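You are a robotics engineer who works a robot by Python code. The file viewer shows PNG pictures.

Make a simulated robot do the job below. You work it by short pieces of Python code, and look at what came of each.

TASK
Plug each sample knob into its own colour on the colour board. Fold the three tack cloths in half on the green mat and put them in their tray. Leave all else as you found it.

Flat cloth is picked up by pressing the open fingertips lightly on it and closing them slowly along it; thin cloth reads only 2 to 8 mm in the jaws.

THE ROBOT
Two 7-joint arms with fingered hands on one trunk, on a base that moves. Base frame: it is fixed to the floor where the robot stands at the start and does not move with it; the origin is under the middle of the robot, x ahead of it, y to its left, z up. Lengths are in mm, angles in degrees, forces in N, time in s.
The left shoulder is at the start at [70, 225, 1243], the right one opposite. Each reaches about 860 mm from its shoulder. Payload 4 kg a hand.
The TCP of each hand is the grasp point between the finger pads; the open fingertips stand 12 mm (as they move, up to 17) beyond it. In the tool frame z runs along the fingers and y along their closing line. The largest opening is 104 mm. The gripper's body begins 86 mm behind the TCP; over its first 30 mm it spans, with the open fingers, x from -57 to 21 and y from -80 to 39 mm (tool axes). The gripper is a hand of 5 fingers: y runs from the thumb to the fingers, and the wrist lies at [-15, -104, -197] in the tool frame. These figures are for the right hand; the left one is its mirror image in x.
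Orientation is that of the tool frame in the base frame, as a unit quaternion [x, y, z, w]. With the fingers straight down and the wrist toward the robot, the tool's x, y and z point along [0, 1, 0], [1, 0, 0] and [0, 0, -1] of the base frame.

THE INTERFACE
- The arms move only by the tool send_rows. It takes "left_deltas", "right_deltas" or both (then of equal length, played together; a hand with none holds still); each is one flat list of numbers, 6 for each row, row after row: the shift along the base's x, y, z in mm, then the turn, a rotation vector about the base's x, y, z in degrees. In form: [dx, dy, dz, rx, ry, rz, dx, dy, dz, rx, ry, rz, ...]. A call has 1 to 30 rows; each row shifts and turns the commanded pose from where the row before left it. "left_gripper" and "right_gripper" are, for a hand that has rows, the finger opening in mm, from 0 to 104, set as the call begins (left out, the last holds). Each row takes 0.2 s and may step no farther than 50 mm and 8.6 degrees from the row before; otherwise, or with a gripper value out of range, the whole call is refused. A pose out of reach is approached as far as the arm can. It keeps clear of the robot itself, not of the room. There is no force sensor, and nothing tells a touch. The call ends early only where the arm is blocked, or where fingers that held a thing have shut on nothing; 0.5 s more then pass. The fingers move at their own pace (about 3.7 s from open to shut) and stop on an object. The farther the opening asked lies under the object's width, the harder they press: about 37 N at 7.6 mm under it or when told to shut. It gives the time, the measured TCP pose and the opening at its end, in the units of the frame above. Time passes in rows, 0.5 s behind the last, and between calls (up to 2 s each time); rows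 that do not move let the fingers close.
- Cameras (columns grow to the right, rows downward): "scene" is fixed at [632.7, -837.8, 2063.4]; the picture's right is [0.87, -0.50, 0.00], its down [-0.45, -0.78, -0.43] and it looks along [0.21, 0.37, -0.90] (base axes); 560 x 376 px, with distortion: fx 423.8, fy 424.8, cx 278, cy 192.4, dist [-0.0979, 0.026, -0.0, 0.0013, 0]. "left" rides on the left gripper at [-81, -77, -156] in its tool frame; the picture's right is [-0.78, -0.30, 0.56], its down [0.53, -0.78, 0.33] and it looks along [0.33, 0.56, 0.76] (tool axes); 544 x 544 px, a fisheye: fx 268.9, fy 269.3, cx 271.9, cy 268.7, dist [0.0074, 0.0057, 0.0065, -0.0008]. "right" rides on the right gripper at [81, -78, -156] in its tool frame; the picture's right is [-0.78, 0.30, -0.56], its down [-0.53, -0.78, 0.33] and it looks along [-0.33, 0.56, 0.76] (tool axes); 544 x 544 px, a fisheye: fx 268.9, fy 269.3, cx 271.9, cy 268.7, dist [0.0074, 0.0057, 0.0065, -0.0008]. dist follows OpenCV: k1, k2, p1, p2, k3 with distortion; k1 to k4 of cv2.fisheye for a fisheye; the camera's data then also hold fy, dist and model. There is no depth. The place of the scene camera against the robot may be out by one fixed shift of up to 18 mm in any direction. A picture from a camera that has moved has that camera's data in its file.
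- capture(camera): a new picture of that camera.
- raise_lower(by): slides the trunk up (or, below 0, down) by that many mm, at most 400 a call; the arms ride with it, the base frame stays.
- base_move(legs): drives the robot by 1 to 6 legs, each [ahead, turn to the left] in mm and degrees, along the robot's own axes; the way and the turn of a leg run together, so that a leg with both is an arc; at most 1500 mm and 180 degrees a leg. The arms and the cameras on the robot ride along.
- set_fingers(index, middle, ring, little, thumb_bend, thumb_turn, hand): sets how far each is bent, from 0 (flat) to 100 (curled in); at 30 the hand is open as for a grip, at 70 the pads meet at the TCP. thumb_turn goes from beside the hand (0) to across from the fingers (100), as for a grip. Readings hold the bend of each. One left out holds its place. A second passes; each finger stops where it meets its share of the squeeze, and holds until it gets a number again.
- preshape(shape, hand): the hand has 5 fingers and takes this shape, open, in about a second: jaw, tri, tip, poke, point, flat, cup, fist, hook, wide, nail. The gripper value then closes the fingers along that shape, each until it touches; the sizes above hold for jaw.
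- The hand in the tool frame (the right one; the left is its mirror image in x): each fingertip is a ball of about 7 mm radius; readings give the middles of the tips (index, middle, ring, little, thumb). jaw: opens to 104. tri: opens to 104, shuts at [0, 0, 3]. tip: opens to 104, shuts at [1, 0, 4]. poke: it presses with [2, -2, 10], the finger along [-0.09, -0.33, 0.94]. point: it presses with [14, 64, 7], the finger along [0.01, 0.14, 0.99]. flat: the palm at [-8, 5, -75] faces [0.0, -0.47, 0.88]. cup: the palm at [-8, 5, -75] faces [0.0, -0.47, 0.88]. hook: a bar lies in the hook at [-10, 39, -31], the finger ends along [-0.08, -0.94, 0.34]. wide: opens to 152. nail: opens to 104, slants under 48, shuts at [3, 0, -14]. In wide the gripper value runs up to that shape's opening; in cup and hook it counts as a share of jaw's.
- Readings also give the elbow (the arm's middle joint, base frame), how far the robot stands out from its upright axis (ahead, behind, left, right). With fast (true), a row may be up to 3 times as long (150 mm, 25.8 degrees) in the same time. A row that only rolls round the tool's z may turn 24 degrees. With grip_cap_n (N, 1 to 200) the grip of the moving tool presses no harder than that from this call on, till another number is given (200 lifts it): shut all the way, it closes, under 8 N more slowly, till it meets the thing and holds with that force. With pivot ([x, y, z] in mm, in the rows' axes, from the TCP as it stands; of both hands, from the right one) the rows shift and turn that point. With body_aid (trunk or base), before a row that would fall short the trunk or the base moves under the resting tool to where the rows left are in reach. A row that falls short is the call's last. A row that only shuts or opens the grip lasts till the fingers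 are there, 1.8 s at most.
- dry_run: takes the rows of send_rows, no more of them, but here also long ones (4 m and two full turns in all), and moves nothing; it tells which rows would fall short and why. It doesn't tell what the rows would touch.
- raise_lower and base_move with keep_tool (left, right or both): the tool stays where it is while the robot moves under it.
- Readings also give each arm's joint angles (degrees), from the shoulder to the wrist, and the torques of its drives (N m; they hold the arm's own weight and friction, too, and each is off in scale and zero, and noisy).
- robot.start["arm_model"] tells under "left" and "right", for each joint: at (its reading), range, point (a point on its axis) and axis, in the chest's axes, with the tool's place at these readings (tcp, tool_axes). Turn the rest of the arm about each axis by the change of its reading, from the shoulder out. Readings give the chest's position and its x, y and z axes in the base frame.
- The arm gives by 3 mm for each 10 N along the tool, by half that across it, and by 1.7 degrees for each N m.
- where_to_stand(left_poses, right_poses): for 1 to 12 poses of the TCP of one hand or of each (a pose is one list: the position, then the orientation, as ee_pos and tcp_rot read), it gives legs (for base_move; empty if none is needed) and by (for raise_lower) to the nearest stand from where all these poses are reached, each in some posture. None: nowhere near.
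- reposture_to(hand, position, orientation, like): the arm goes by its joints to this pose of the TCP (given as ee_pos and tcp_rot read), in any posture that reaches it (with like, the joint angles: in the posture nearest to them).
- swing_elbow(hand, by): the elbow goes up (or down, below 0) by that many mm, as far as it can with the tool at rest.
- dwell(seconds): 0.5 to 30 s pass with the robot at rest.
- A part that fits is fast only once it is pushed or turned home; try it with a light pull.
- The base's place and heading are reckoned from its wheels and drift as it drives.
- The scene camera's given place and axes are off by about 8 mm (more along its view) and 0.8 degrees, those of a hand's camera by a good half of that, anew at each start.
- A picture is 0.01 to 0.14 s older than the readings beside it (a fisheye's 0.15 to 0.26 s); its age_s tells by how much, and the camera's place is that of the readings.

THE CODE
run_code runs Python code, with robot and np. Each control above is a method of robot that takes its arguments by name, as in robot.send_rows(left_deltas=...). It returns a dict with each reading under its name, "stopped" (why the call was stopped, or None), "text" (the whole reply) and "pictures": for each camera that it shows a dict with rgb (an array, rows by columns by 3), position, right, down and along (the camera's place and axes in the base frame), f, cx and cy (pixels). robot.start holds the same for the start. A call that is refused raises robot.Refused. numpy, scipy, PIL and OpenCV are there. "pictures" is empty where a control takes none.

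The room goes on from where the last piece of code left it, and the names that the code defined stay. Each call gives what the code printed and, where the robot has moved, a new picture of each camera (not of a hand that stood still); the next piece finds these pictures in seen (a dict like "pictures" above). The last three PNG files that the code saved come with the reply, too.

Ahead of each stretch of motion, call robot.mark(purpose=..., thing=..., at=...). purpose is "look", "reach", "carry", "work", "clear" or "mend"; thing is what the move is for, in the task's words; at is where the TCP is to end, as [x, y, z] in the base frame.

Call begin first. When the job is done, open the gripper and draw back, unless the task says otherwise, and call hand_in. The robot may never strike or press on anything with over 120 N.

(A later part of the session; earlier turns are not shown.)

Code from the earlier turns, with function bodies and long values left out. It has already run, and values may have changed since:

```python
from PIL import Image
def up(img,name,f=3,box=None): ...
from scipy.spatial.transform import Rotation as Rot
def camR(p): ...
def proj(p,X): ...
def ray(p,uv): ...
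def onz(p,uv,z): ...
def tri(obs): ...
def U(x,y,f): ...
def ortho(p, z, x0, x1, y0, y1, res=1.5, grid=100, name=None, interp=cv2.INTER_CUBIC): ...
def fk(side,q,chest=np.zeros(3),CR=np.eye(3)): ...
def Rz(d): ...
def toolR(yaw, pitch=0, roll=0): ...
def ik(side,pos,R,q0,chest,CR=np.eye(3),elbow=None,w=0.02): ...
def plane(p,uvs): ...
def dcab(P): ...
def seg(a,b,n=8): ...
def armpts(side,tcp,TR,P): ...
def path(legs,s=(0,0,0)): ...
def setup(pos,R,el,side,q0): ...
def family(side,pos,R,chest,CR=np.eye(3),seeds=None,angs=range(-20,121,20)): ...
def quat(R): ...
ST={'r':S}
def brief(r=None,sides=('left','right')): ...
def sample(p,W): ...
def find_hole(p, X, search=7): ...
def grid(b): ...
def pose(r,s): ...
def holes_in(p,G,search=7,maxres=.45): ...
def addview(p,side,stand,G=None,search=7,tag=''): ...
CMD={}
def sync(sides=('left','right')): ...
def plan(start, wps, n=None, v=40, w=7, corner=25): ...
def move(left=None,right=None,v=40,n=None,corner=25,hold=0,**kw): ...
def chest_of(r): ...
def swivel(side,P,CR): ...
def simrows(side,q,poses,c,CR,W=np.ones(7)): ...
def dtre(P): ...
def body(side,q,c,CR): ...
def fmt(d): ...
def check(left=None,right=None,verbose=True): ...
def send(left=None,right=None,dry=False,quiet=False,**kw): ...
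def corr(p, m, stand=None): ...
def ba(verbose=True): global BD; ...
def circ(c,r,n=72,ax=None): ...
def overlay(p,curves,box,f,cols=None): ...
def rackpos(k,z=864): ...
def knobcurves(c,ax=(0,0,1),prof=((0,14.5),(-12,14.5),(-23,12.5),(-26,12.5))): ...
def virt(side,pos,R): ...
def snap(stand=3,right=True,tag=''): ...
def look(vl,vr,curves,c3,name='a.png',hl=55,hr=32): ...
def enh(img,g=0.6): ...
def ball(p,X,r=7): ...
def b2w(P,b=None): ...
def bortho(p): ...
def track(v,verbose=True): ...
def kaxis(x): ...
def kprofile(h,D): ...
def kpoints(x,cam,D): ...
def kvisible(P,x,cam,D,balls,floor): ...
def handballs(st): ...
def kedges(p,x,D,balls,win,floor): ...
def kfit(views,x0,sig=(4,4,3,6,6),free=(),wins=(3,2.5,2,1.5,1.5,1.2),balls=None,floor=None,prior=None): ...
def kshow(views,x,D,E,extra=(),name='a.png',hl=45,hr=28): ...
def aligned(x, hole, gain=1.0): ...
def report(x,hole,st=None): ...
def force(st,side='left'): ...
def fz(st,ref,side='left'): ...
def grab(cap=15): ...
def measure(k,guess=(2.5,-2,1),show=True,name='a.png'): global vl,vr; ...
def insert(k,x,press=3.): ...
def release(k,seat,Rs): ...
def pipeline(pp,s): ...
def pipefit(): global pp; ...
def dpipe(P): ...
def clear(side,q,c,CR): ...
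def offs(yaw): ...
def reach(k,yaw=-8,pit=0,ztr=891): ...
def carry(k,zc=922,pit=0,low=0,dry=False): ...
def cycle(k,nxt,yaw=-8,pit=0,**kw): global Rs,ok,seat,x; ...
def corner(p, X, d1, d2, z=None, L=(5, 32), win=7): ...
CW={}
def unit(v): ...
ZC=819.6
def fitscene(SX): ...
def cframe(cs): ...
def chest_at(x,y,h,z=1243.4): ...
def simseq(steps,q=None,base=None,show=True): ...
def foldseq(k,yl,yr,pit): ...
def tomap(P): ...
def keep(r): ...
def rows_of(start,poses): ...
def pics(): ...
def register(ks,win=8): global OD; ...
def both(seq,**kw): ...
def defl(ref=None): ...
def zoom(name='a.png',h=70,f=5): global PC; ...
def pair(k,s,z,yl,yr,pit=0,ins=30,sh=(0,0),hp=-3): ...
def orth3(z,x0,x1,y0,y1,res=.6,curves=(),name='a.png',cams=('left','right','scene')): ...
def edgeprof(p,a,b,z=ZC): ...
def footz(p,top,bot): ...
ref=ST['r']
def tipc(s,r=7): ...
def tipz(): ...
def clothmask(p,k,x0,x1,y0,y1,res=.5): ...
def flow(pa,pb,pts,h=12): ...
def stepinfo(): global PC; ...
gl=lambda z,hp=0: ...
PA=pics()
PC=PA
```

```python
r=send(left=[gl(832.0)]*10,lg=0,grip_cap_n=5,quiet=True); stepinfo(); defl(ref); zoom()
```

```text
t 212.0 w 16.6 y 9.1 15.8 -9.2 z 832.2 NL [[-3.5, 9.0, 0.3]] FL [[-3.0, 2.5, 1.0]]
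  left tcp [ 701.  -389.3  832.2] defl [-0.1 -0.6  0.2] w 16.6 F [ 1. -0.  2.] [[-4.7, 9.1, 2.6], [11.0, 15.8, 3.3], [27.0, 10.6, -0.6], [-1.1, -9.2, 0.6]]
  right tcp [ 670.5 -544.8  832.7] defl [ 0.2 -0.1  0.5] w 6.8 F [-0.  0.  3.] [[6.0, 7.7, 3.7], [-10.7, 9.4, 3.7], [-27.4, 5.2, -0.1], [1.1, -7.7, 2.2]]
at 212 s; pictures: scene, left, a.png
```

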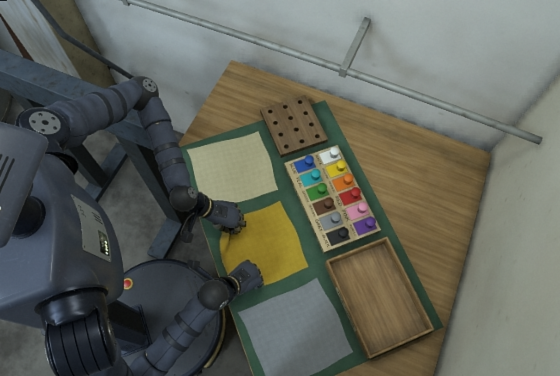

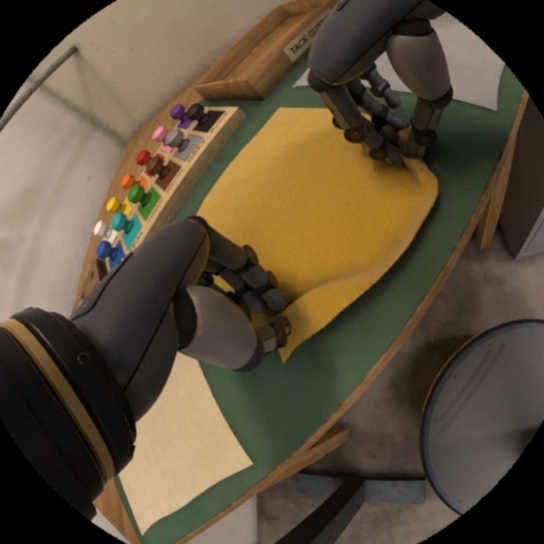

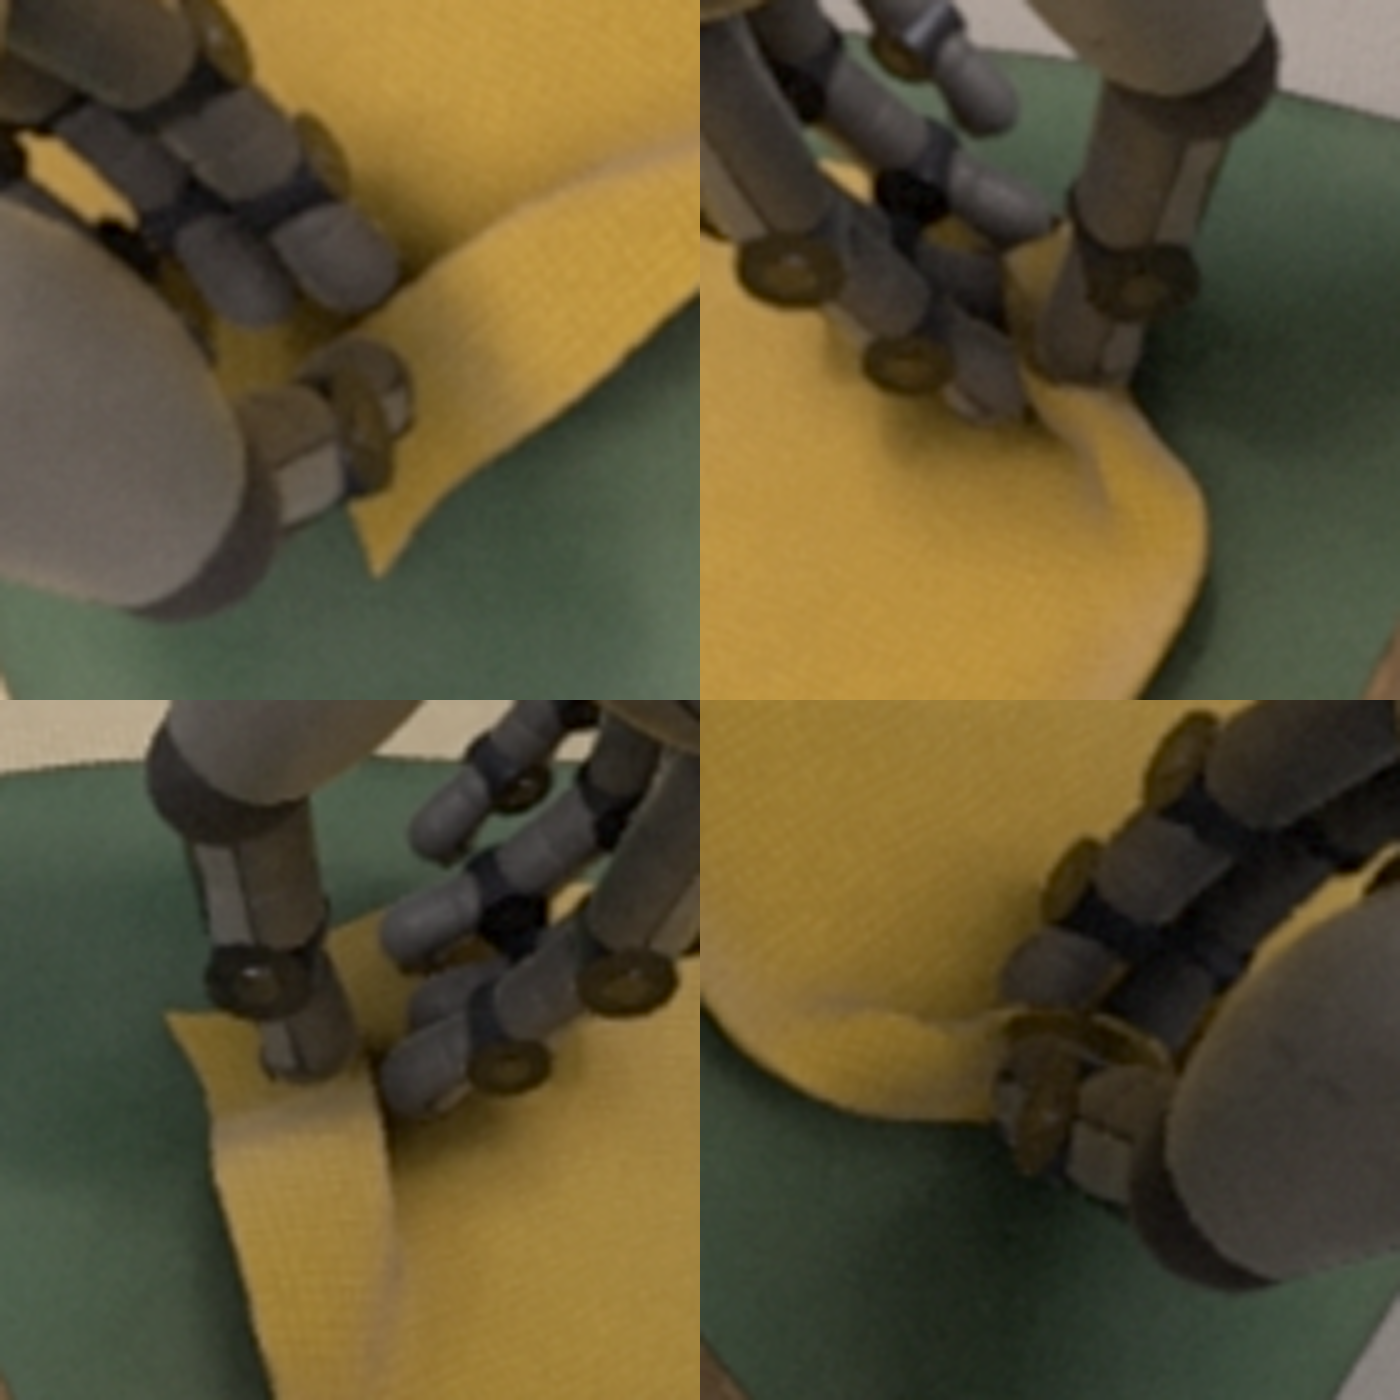

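```python
p0,Rl=CMD['left']; hd=Rl[:,1]*[1,1,0]
r=send(left=[(p0-hd*d+[0,0,-.3],Rl) for d in(2,5,8,11,14)],lg=24,quiet=True); stepinfo(); defl(ref); zoom()
```

```text
t 213.5 w 27.4 y 20.8 18.5 -21.0 z 832.8 NL [[1.5, 11.0, 0.1]] FL [[-3.0, 2.5, 1.0]]
  left tcp [ 690.1 -381.6  832.8] defl [ 0.8 -0.4  1.1] w 27.4 F [ 3. -2.  2.] [[-6.3, 20.8, 3.9], [11.3, 18.5, 3.5], [26.9, 16.6, 0.0], [0.2, -21.0, 3.5]]
  right tcp [ 670.5 -544.8  832.7] defl [ 0.2 -0.1  0.5] w 6.8 F [0. 0. 3.] [[6.0, 7.7, 3.7], [-10.7, 9.4, 3.7], [-27.4, 5.2, -0.1], [1.1, -7.7, 2.2]]
at 214 s; pictures: scene, left, a.png
```

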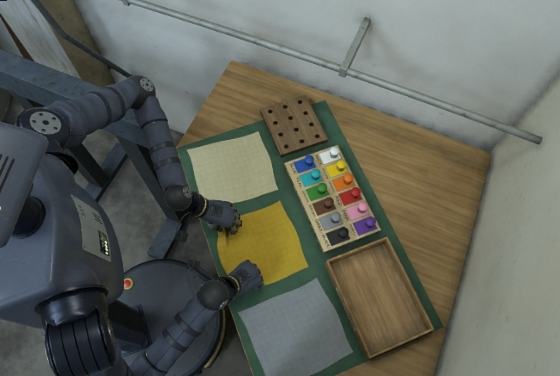

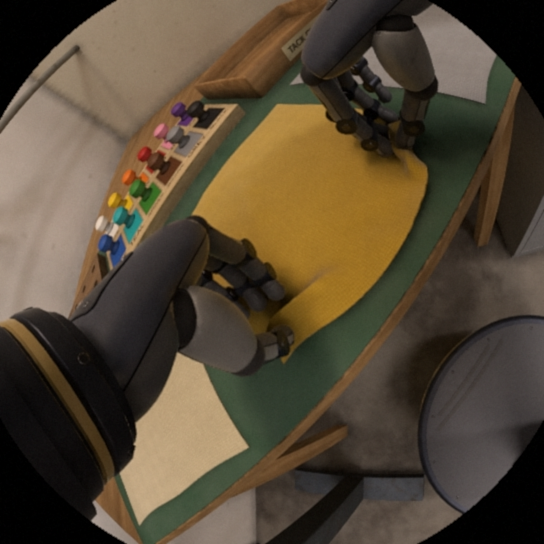

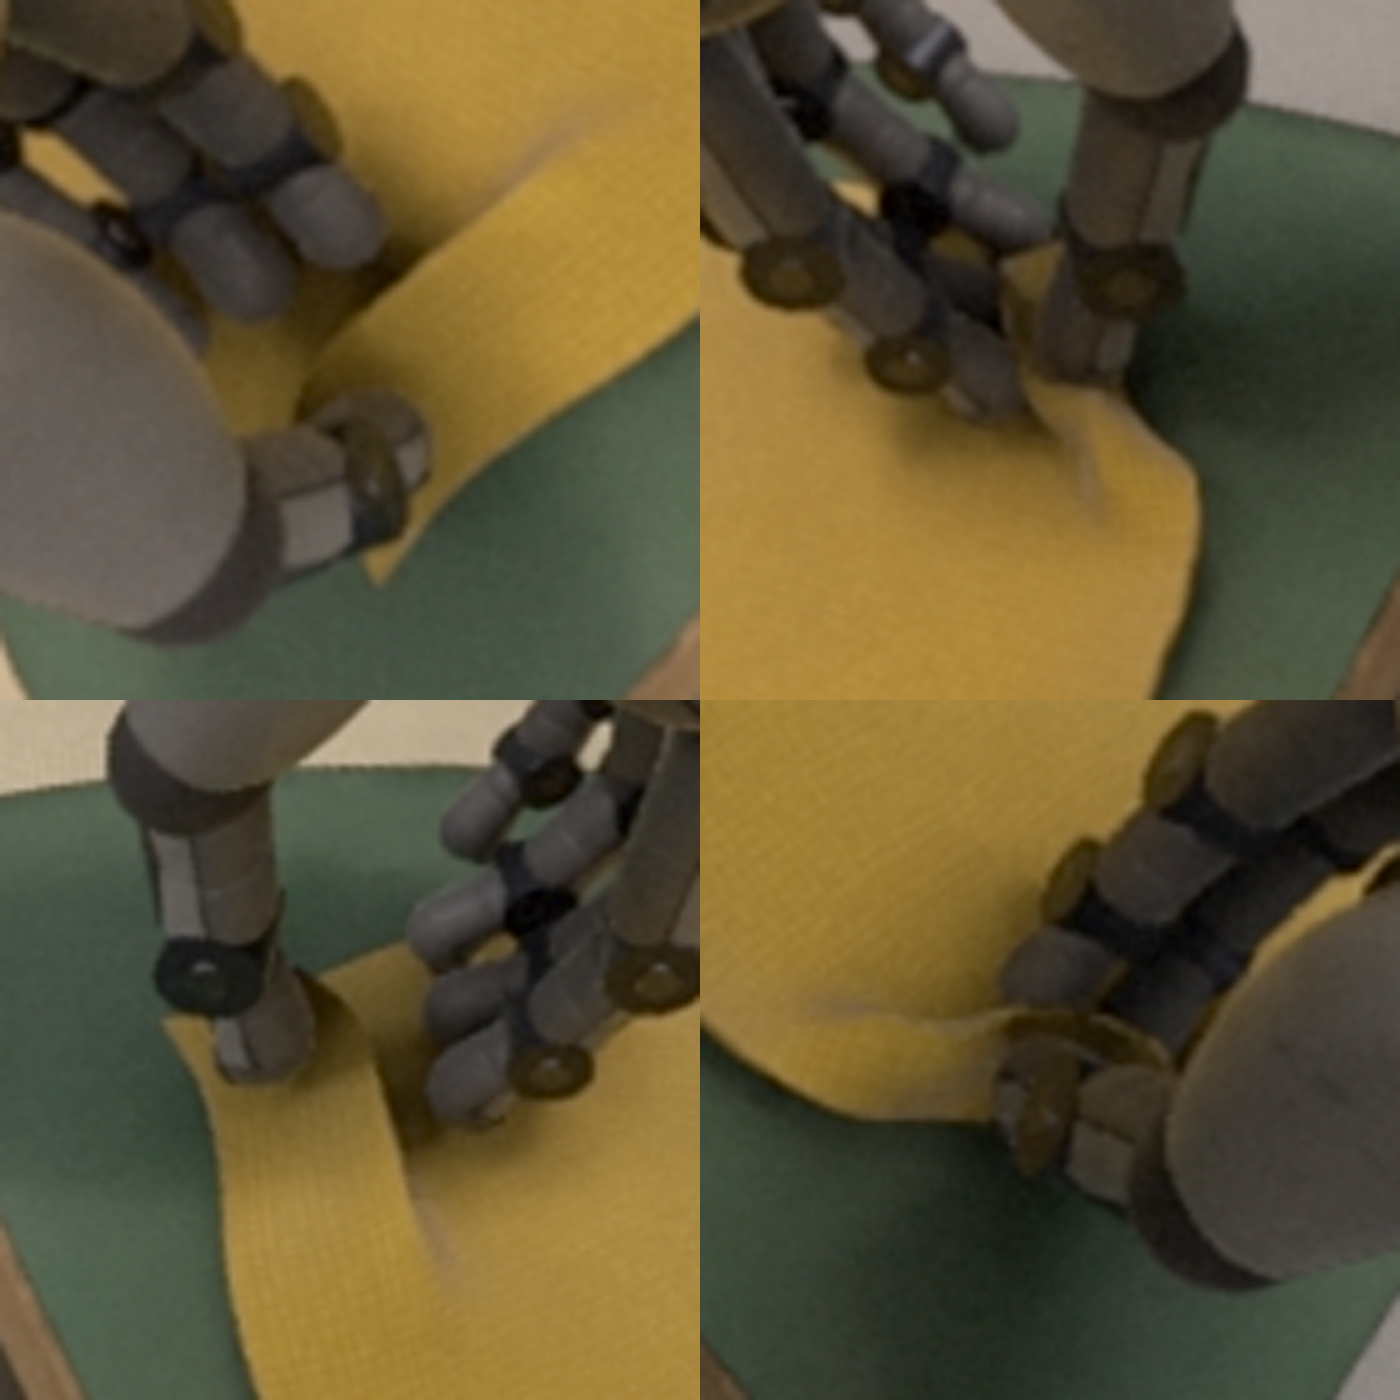

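```python
p0,Rl=CMD['left']
r=send(left=[(p0-hd*d,Rl) for d in(3,6,8.5,10)],lg=12,quiet=True); stepinfo(); defl(ref); zoom()
```

```text
t 215.0 w 17.3 y 12.0 14.1 -10.8 z 832.0 NL [[-4.0, 3.5, 0.2]] FL [[-4.5, 4.5, 1.0]]
  left tcp [ 680.8 -375.1  832. ] defl [-0.1  0.8  0.3] w 17.3 F [ 3. -2. -0.] [[-6.5, 12.0, 2.8], [11.3, 14.1, 2.8], [27.4, 8.4, 0.7], [-0.9, -10.8, 0.6]]
  right tcp [ 670.5 -544.8  832.7] defl [ 0.2 -0.1  0.5] w 6.8 F [0. 0. 3.] [[6.0, 7.7, 3.7], [-10.7, 9.4, 3.7], [-27.4, 5.2, -0.1], [1.1, -7.7, 2.2]]
at 215 s; pictures: scene, left, a.png
```

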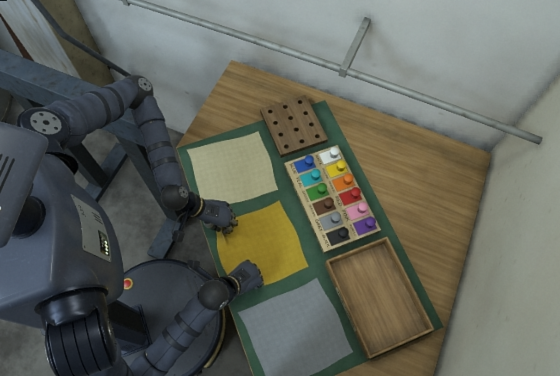

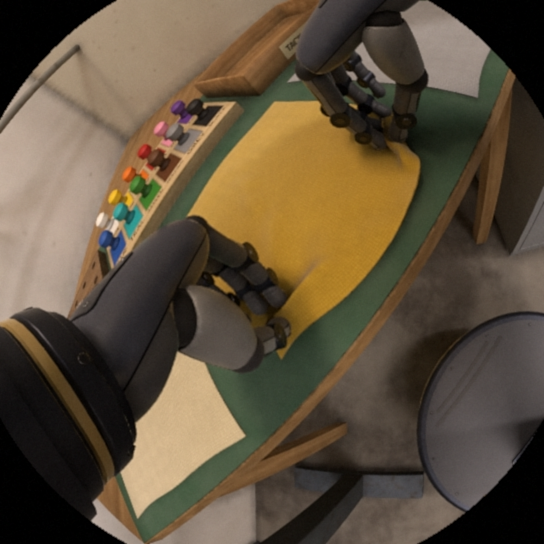

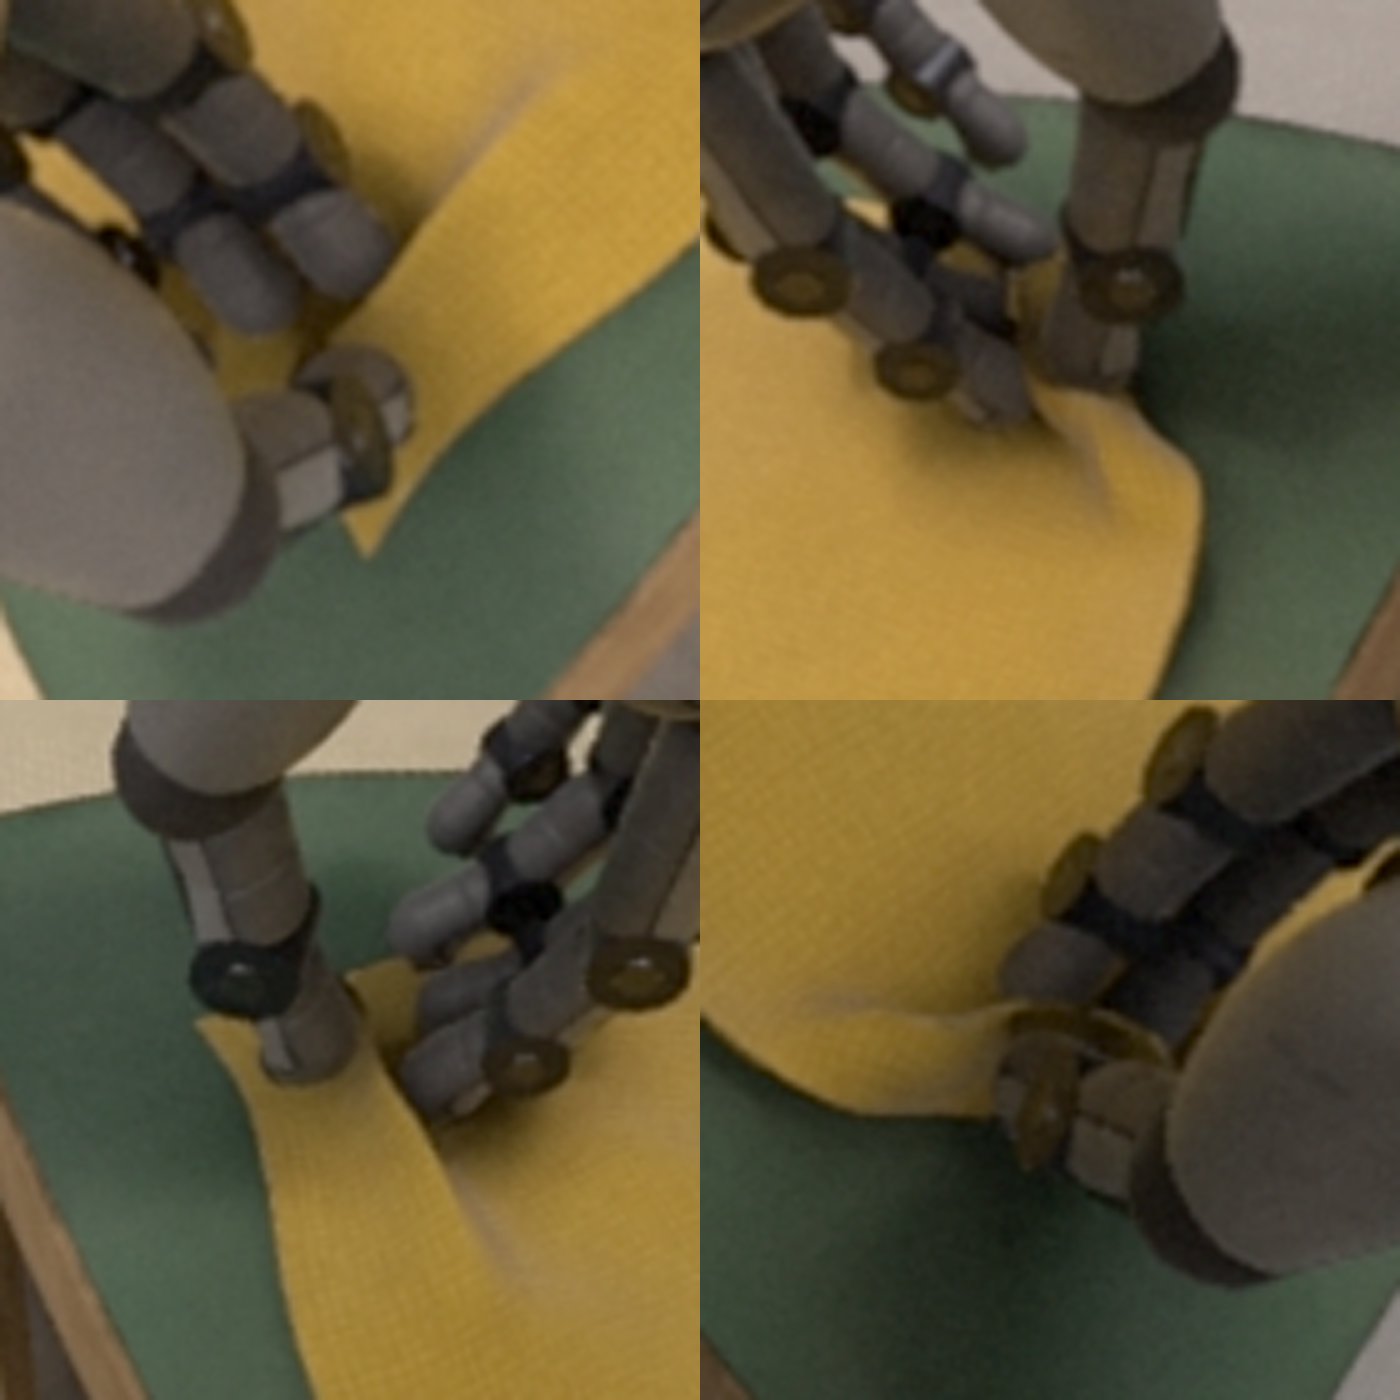

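```python
p0,Rl=CMD['left']
r=send(left=[(p0-hd*d,Rl) for d in(1.5,3,4,4,4,4)],lg=0,grip_cap_n=7,quiet=True); stepinfo(); defl(ref); zoom()
```

```text
t 216.7 w 7.2 y 10.5 9.7 -6.5 z 832.4 NL [[0.0, 13.0, 0.2]] FL [[-8.5, 5.5, 1.0]]
  left tcp [ 677.8 -373.9  832.4] defl [ 0.3 -0.2  0.7] w 7.2 F [ 3. -2.  2.] [[-6.3, 10.5, 3.4], [10.7, 9.7, 2.9], [26.3, 6.6, 0.4], [-0.9, -6.5, 1.0]]
  right tcp [ 670.5 -544.8  832.7] defl [ 0.2 -0.1  0.5] w 6.8 F [0. 0. 3.] [[6.0, 7.7, 3.7], [-10.7, 9.4, 3.7], [-27.4, 5.2, -0.1], [1.1, -7.7, 2.2]]
at 217 s; pictures: scene, left, a.png
```

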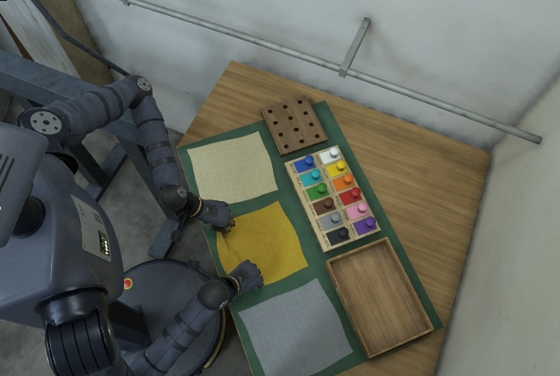

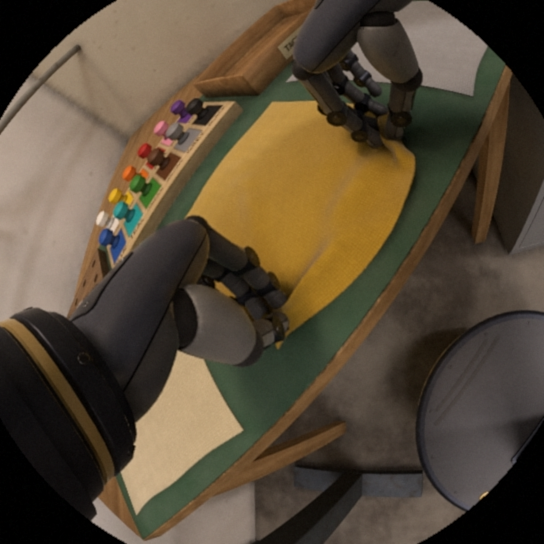

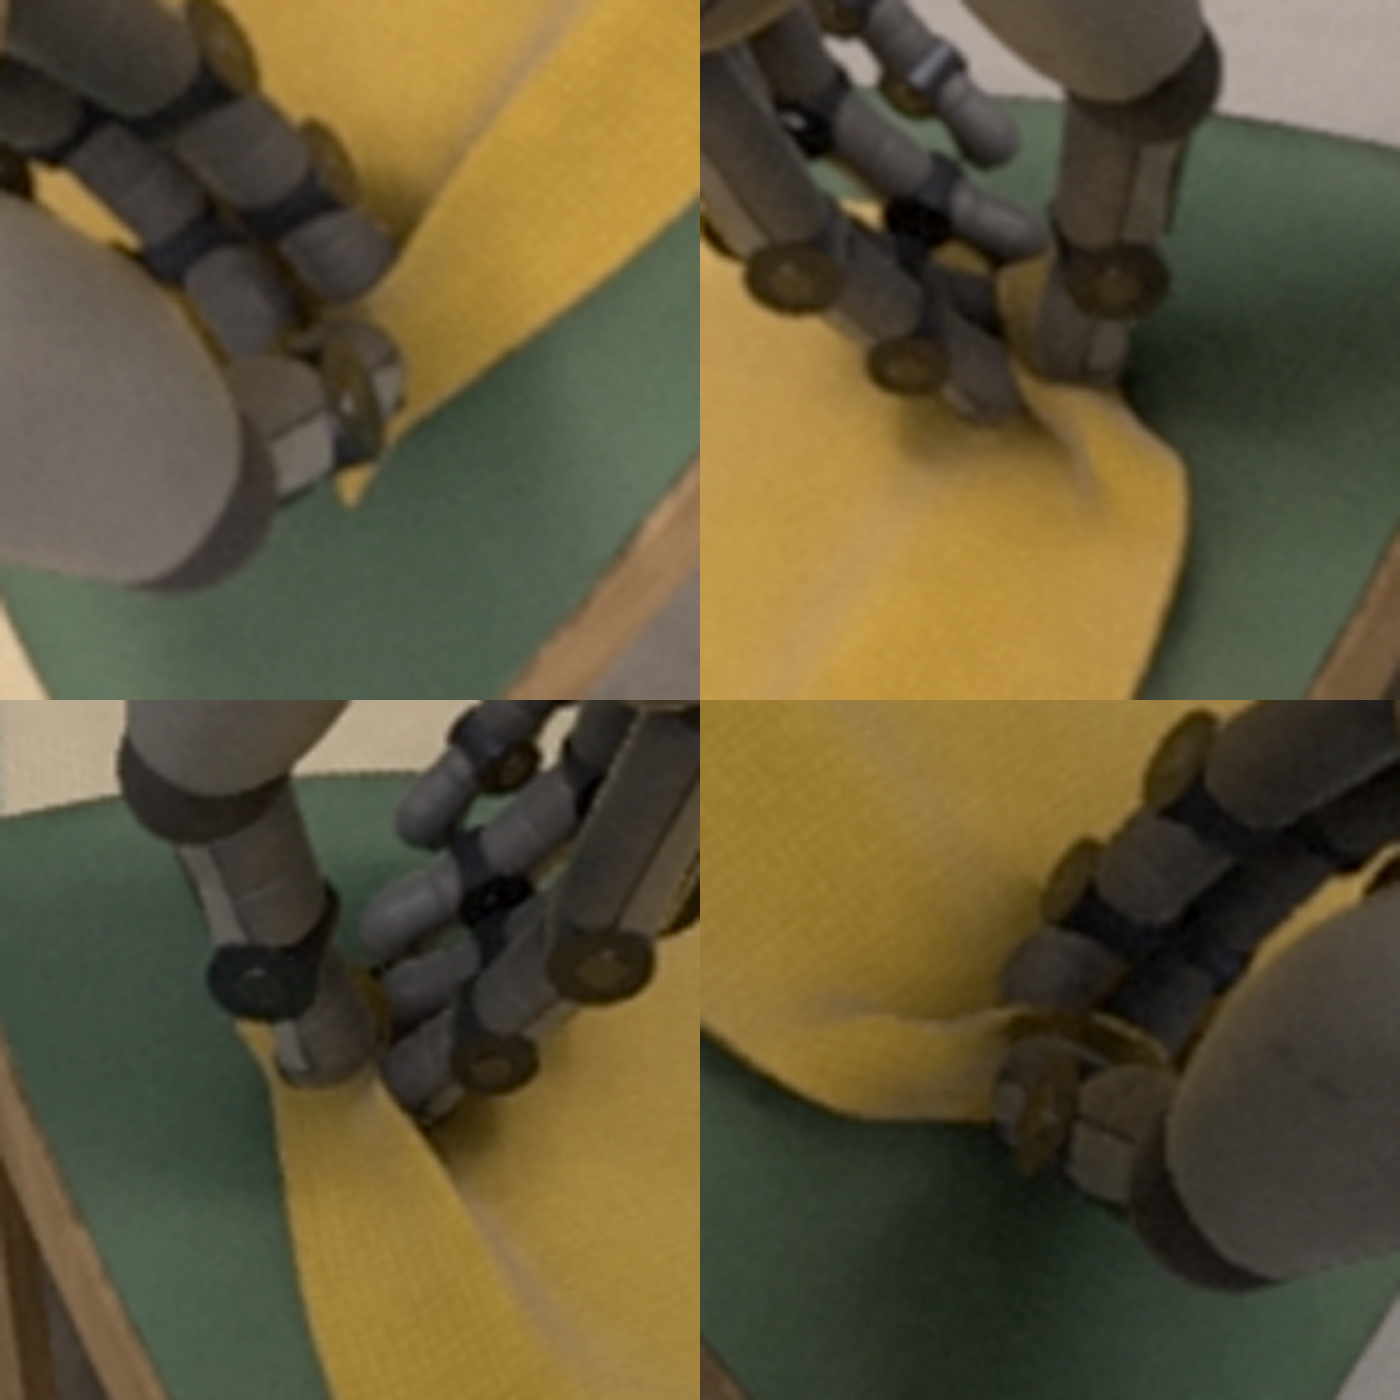

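```python
u,l,h=cframe(CW['yellow']); u3=np.r_[u,0]; l3=np.r_[l,0]
robot.mark(purpose='work',thing='fold the yellow tack cloth',at=(CMD['left'][0]+u3*200).round().tolist())
gL,gR=CMD['left'],CMD['right']
def off(dl,dr=None): dr=dl if dr is None else dr; return ((gL[0]+dl,gL[1]),(gR[0]+dr,gR[1]))
r=both([off([0,0,0])]*3,lg=0,rg=0,grip_cap_n=10,quiet=True); defl(ref)
r=both([off(u3*a+[0,0,b]) for a,b in((0,3),(1,9),(3,18),(6,28),(10,38))],quiet=True); defl(ref); zoom(h=87,f=4)
```

```text
left tcp [ 677.9 -374.   832.3] defl [ 0.4 -0.3  0.6] w 6.5 F [ 3. -2.  3.] [[-6.6, 8.5, 2.7], [10.8, 8.0, 3.1], [26.2, 4.8, 0.1], [-0.4, -5.3, 1.3]]
  right tcp [ 670.5 -544.5  833. ] defl [0.2 0.2 0.8] w 3.6 F [1. 1. 3.] [[5.7, 7.4, 4.3], [-11.5, 8.0, 2.8], [-27.1, 2.9, 0.2], [0.7, -7.3, 2.0]]
  left tcp [ 688.1 -375.3  869.4] defl [ 0.7 -0.3 -0.3] w 5.0 F [-0.  0.  1.] [[-5.9, 8.6, 3.9], [10.8, 6.9, 2.8], [27.7, 3.9, -0.3], [-0.4, -5.3, 1.3]]
  right tcp [ 680.5 -545.6  869.7] defl [ 0.3  0.4 -0.5] w 3.6 F [-3.  1.  1.] [[5.7, 7.4, 4.3], [-11.5, 8.0, 2.8], [-27.1, 2.9, 0.2], [0.7, -7.3, 2.0]]
at 219 s; pictures: scene, right, left, a.png
```

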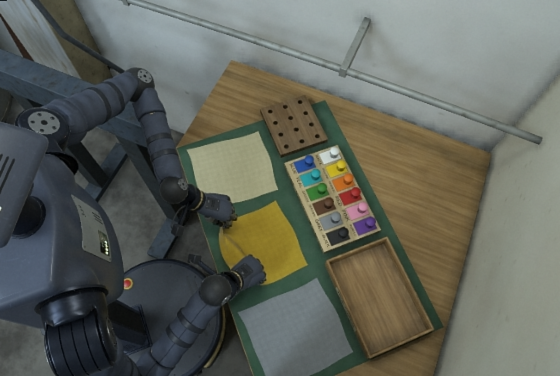

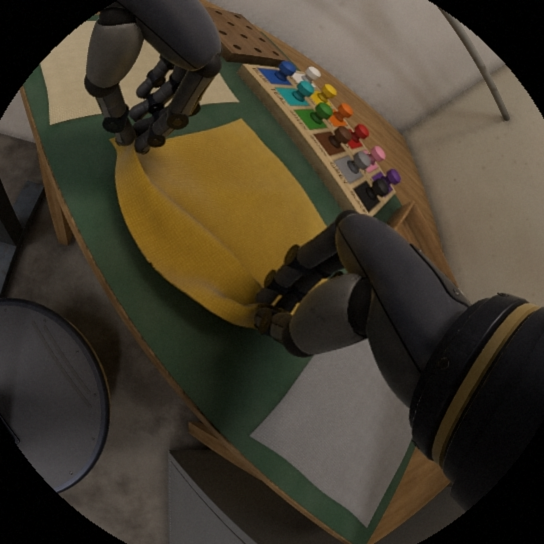

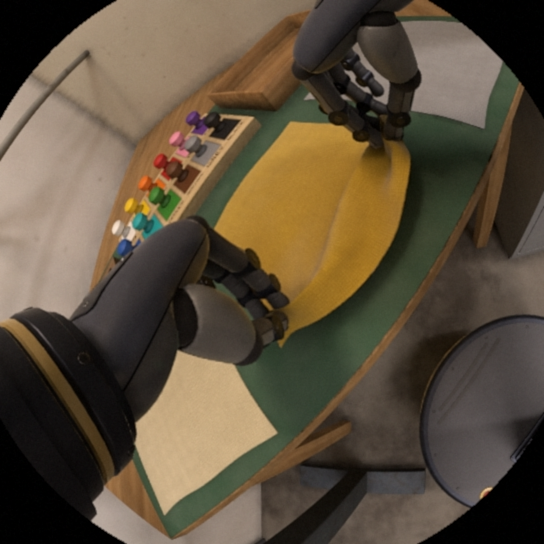

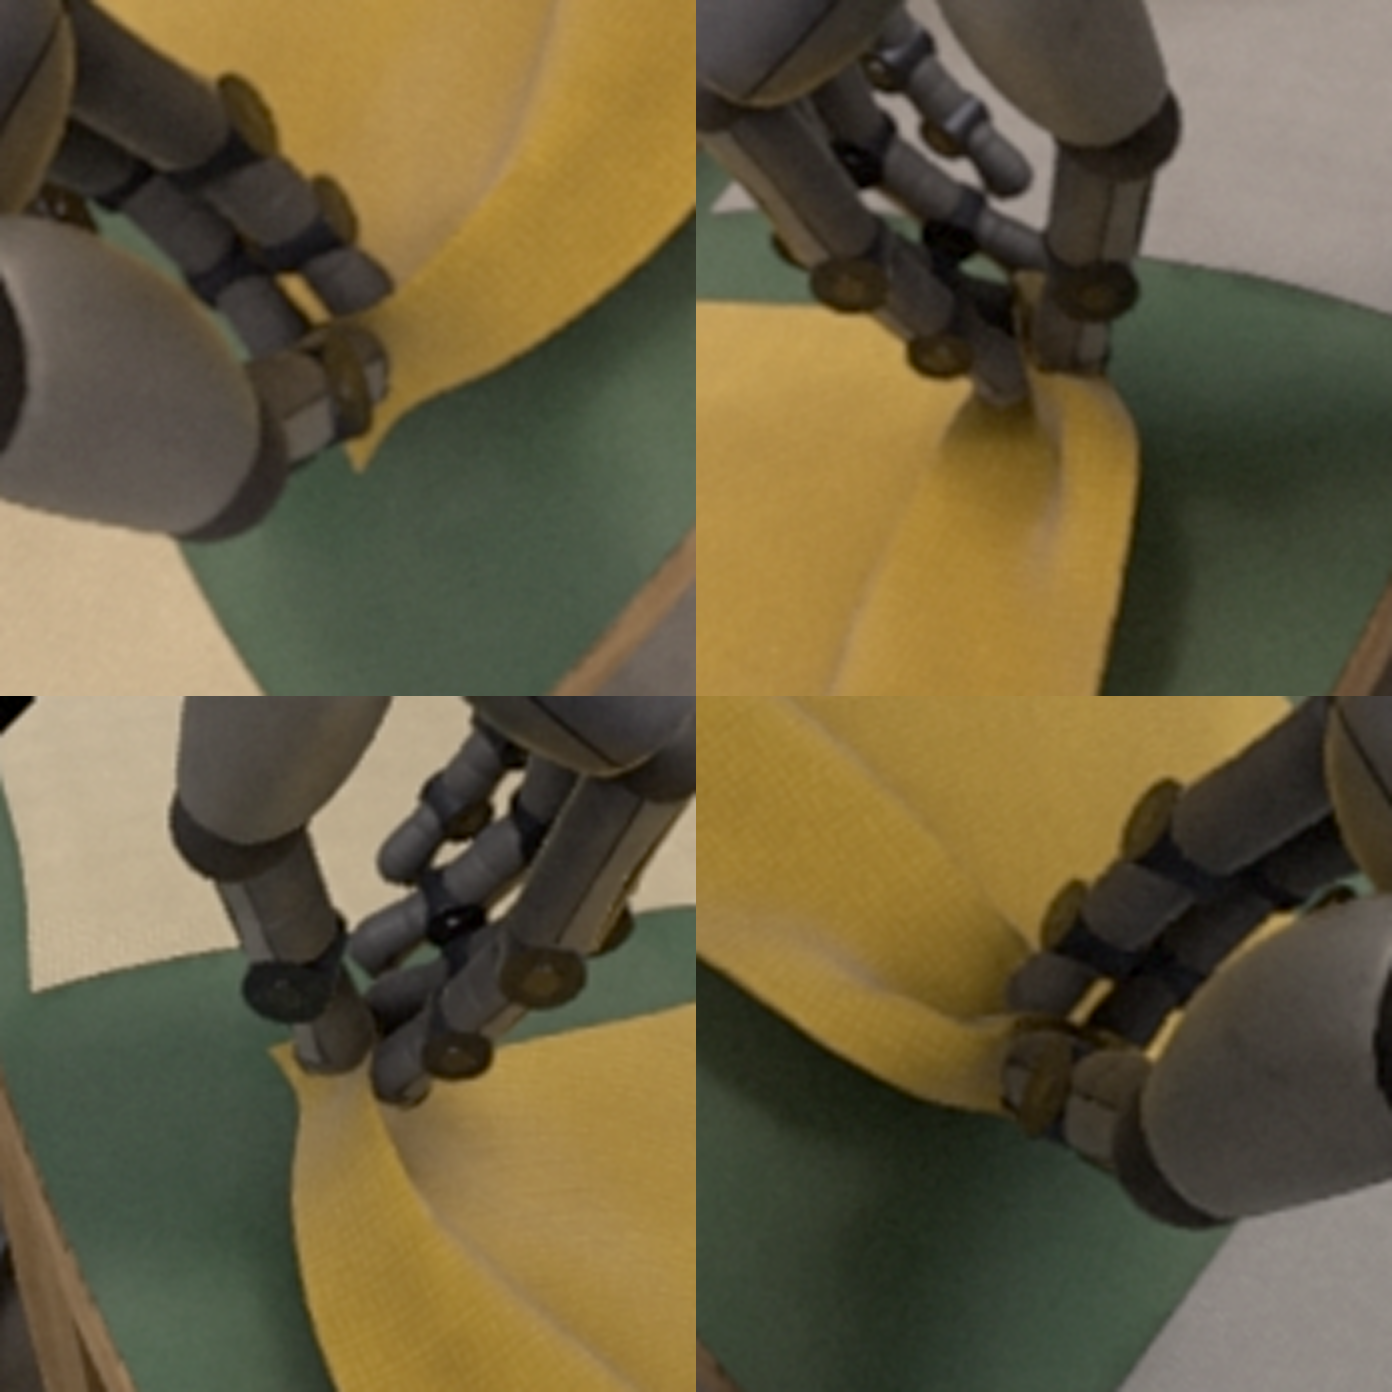

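```python
import inspect
brief()
```

```text
t 219.3 stopped None base [307.8, -391.4, -7.0] chest [305.0, -388.5, 1293.2]
  left [688.1, -375.3, 869.4] [0.8764, 0.4816, 0.0, 0.0] w 5.0 el [641.0, -6.0, 1140.0] q [56.0, 39.4, -102.9, 124.4, 11.1, -67.3, 78.1]
  right [680.5, -545.6, 869.7] [0.5906, 0.8069, -0.005, -0.006] w 3.6 el [309.0, -685.0, 971.0] q [-8.8, 13.3, -20.2, 125.2, 9.1, -75.7, 1.5]
at 219 s; pictures: none, as the robot has not moved
```

```python
zoom('b.png',h=110,f=3)
orth3(ZC,560,960,-680,-300,res=.7,name='a.png')
Image.fromarray(np.hstack([PC['left']['rgb'],PC['right']['rgb']])).save('c.png')
print(gL,gR,u3,l3,CMD)
```

```text
(array([ 677.5, -373.7,  831.7]), array([[ 0.5,  0.8,  0. ],
       [ 0.8, -0.5,  0. ],
       [ 0. ,  0. , -1. ]])) (array([ 670.3, -544.7,  832.2]), array([[-0.3,  1. , -0. ],
       [ 1. ,  0.3, -0. ],
       [ 0. , -0. , -1. ]])) [ 1.  -0.1  0. ] [0.1 1.  0. ] {'left': (array([ 687.4, -375. ,  869.7]), array([[ 0.5,  0.8,  0. ],
       [ 0.8, -0.5,  0. ],
       [ 0. ,  0. , -1. ]])), 'right': (array([ 680.2, -546. ,  870.2]), array([[-0.3,  1. , -0. ],
       [ 1. ,  0.3, -0. ],
       [ 0. , -0. , -1. ]]))}
at 219 s; pictures: b.png, a.png, c.png
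```

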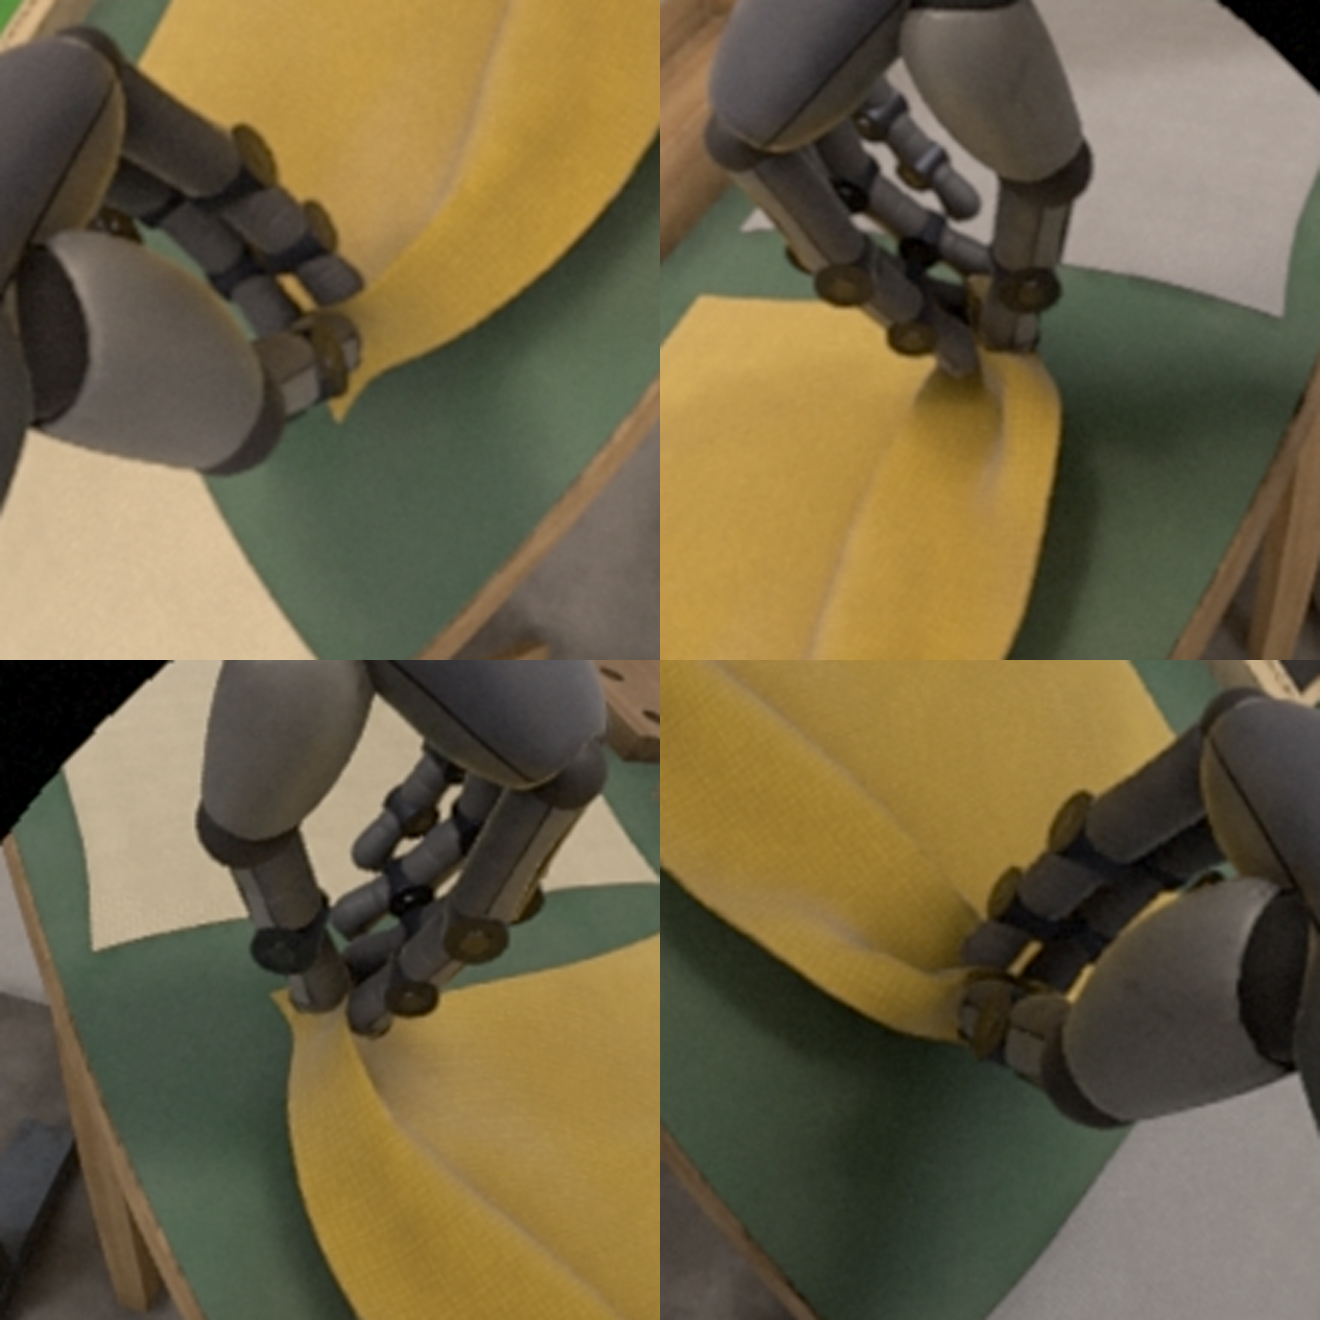

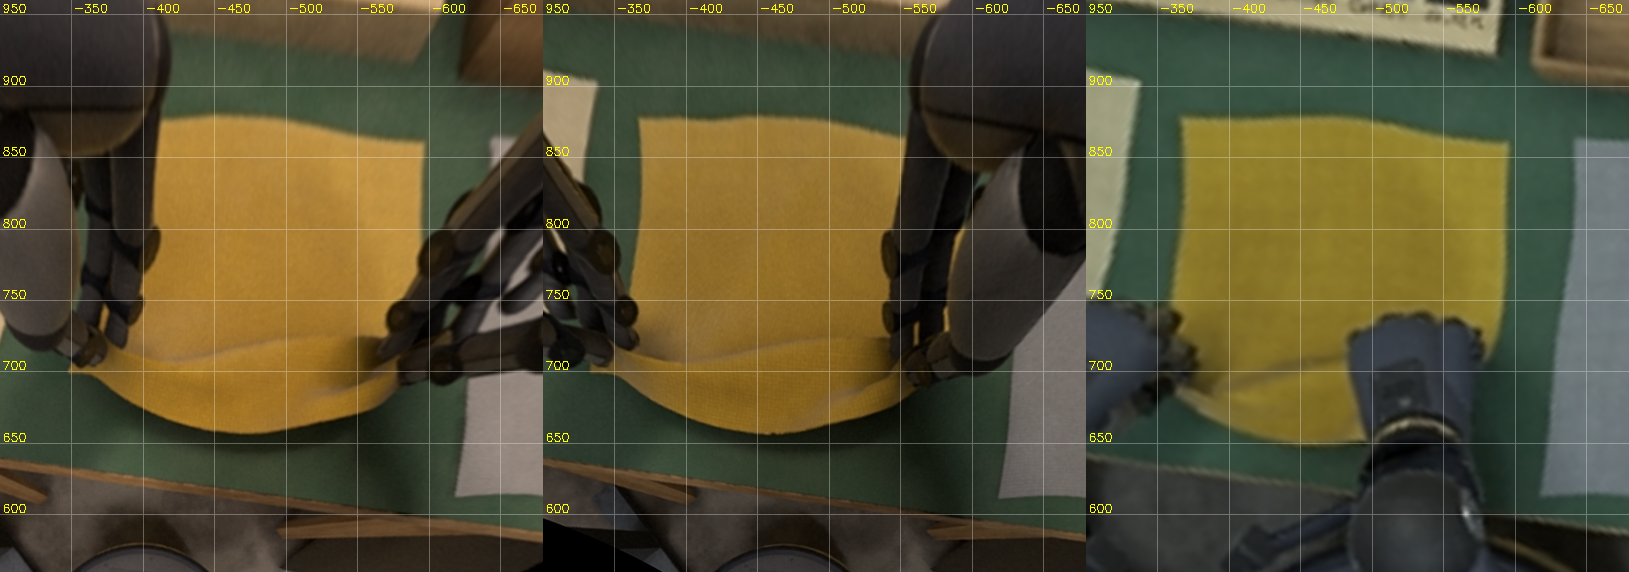

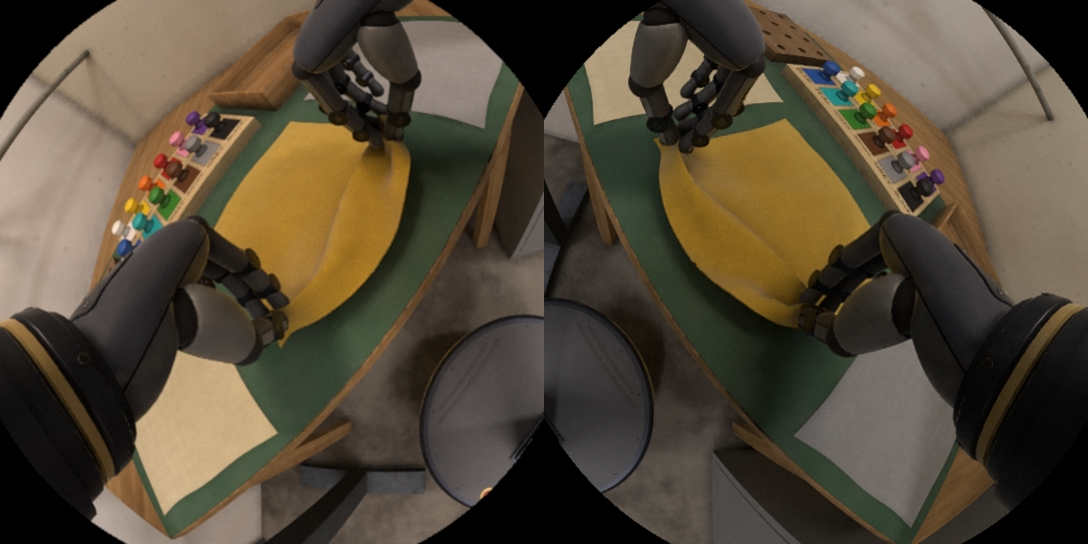

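```python
FL=np.array([877,-367.]); FR=np.array([861,-596.])
l4=unit(FL-FR); u4=np.array([l4[1],-l4[0]]); print(u4,l4)
def tilt(R,l,p): return Rot.from_rotvec(np.r_[l,0]*np.radians(-p)).as_matrix()@R
eL=FL-u4*38-l4*26; eR=FR-u4*38+l4*26
def arc(s,e,zs,ps,fr):
    p0,R=CMD[s]; return [(np.r_[p0[:2]+(e-p0[:2])*f,z],tilt(R,l4,p)) for f,z,p in zip(fr,zs,ps)]
fr=[.2,.45,.75,1]; zs=[895,903,885,846]; ps=[-3,-7,-12,-15]
wl=arc('left',eL,zs,ps,fr); wr=arc('right',eR,zs,ps,fr)
print(eL,eR)
move(left=wl,right=wr,v=20,hold=2,dry=True)
```

```text
[ 1.  -0.1] [0.1 1. ]
[ 837.3 -390.3] [ 824.9 -567.4]
left tre 101 pipe 170 cab 436 wall 354 table 49 lim 20 | el [ 689.8  -64.  1174.7] sw 92
right tre 433 pipe 443 cab 126 wall 392 table 49 lim 19 | el [ 487.9 -667.3  997.7] sw 14
arms 35
[] every row is in reach
at 219 s; pictures: scene
```

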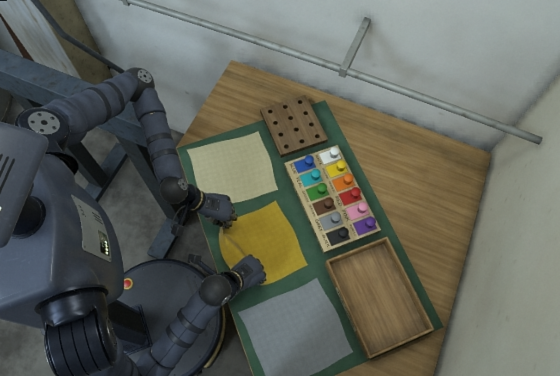

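```python
robot.mark(purpose='work',thing='yellow tack cloth (fold in half)',at=[float(eL[0]),float(eL[1]),846.])
r=move(left=wl,right=wr,v=20,hold=2,quiet=True); brief()
zoom('b.png',h=110,f=3)
orth3(ZC+5,620,960,-680,-300,res=.7,name='a.png')
```

```text
t 222.5 stopped None base [307.8, -391.4, -7.0] chest [304.7, -388.3, 1293.5]
  left [837.6, -390.7, 846.4] [0.869, 0.4774, -0.1089, -0.071] w 5.0 el [690.0, -65.0, 1175.0] q [67.2, 28.9, -99.0, 85.7, 58.2, -46.9, 45.4]
  right [825.3, -567.8, 845.4] [0.5824, 0.8008, -0.0749, -0.118] w 3.6 el [495.0, -705.0, 1010.0] q [25.7, 13.2, -26.3, 85.0, 27.8, -80.5, 2.0]
at 223 s; pictures: scene, right, left, b.png, a.png
```

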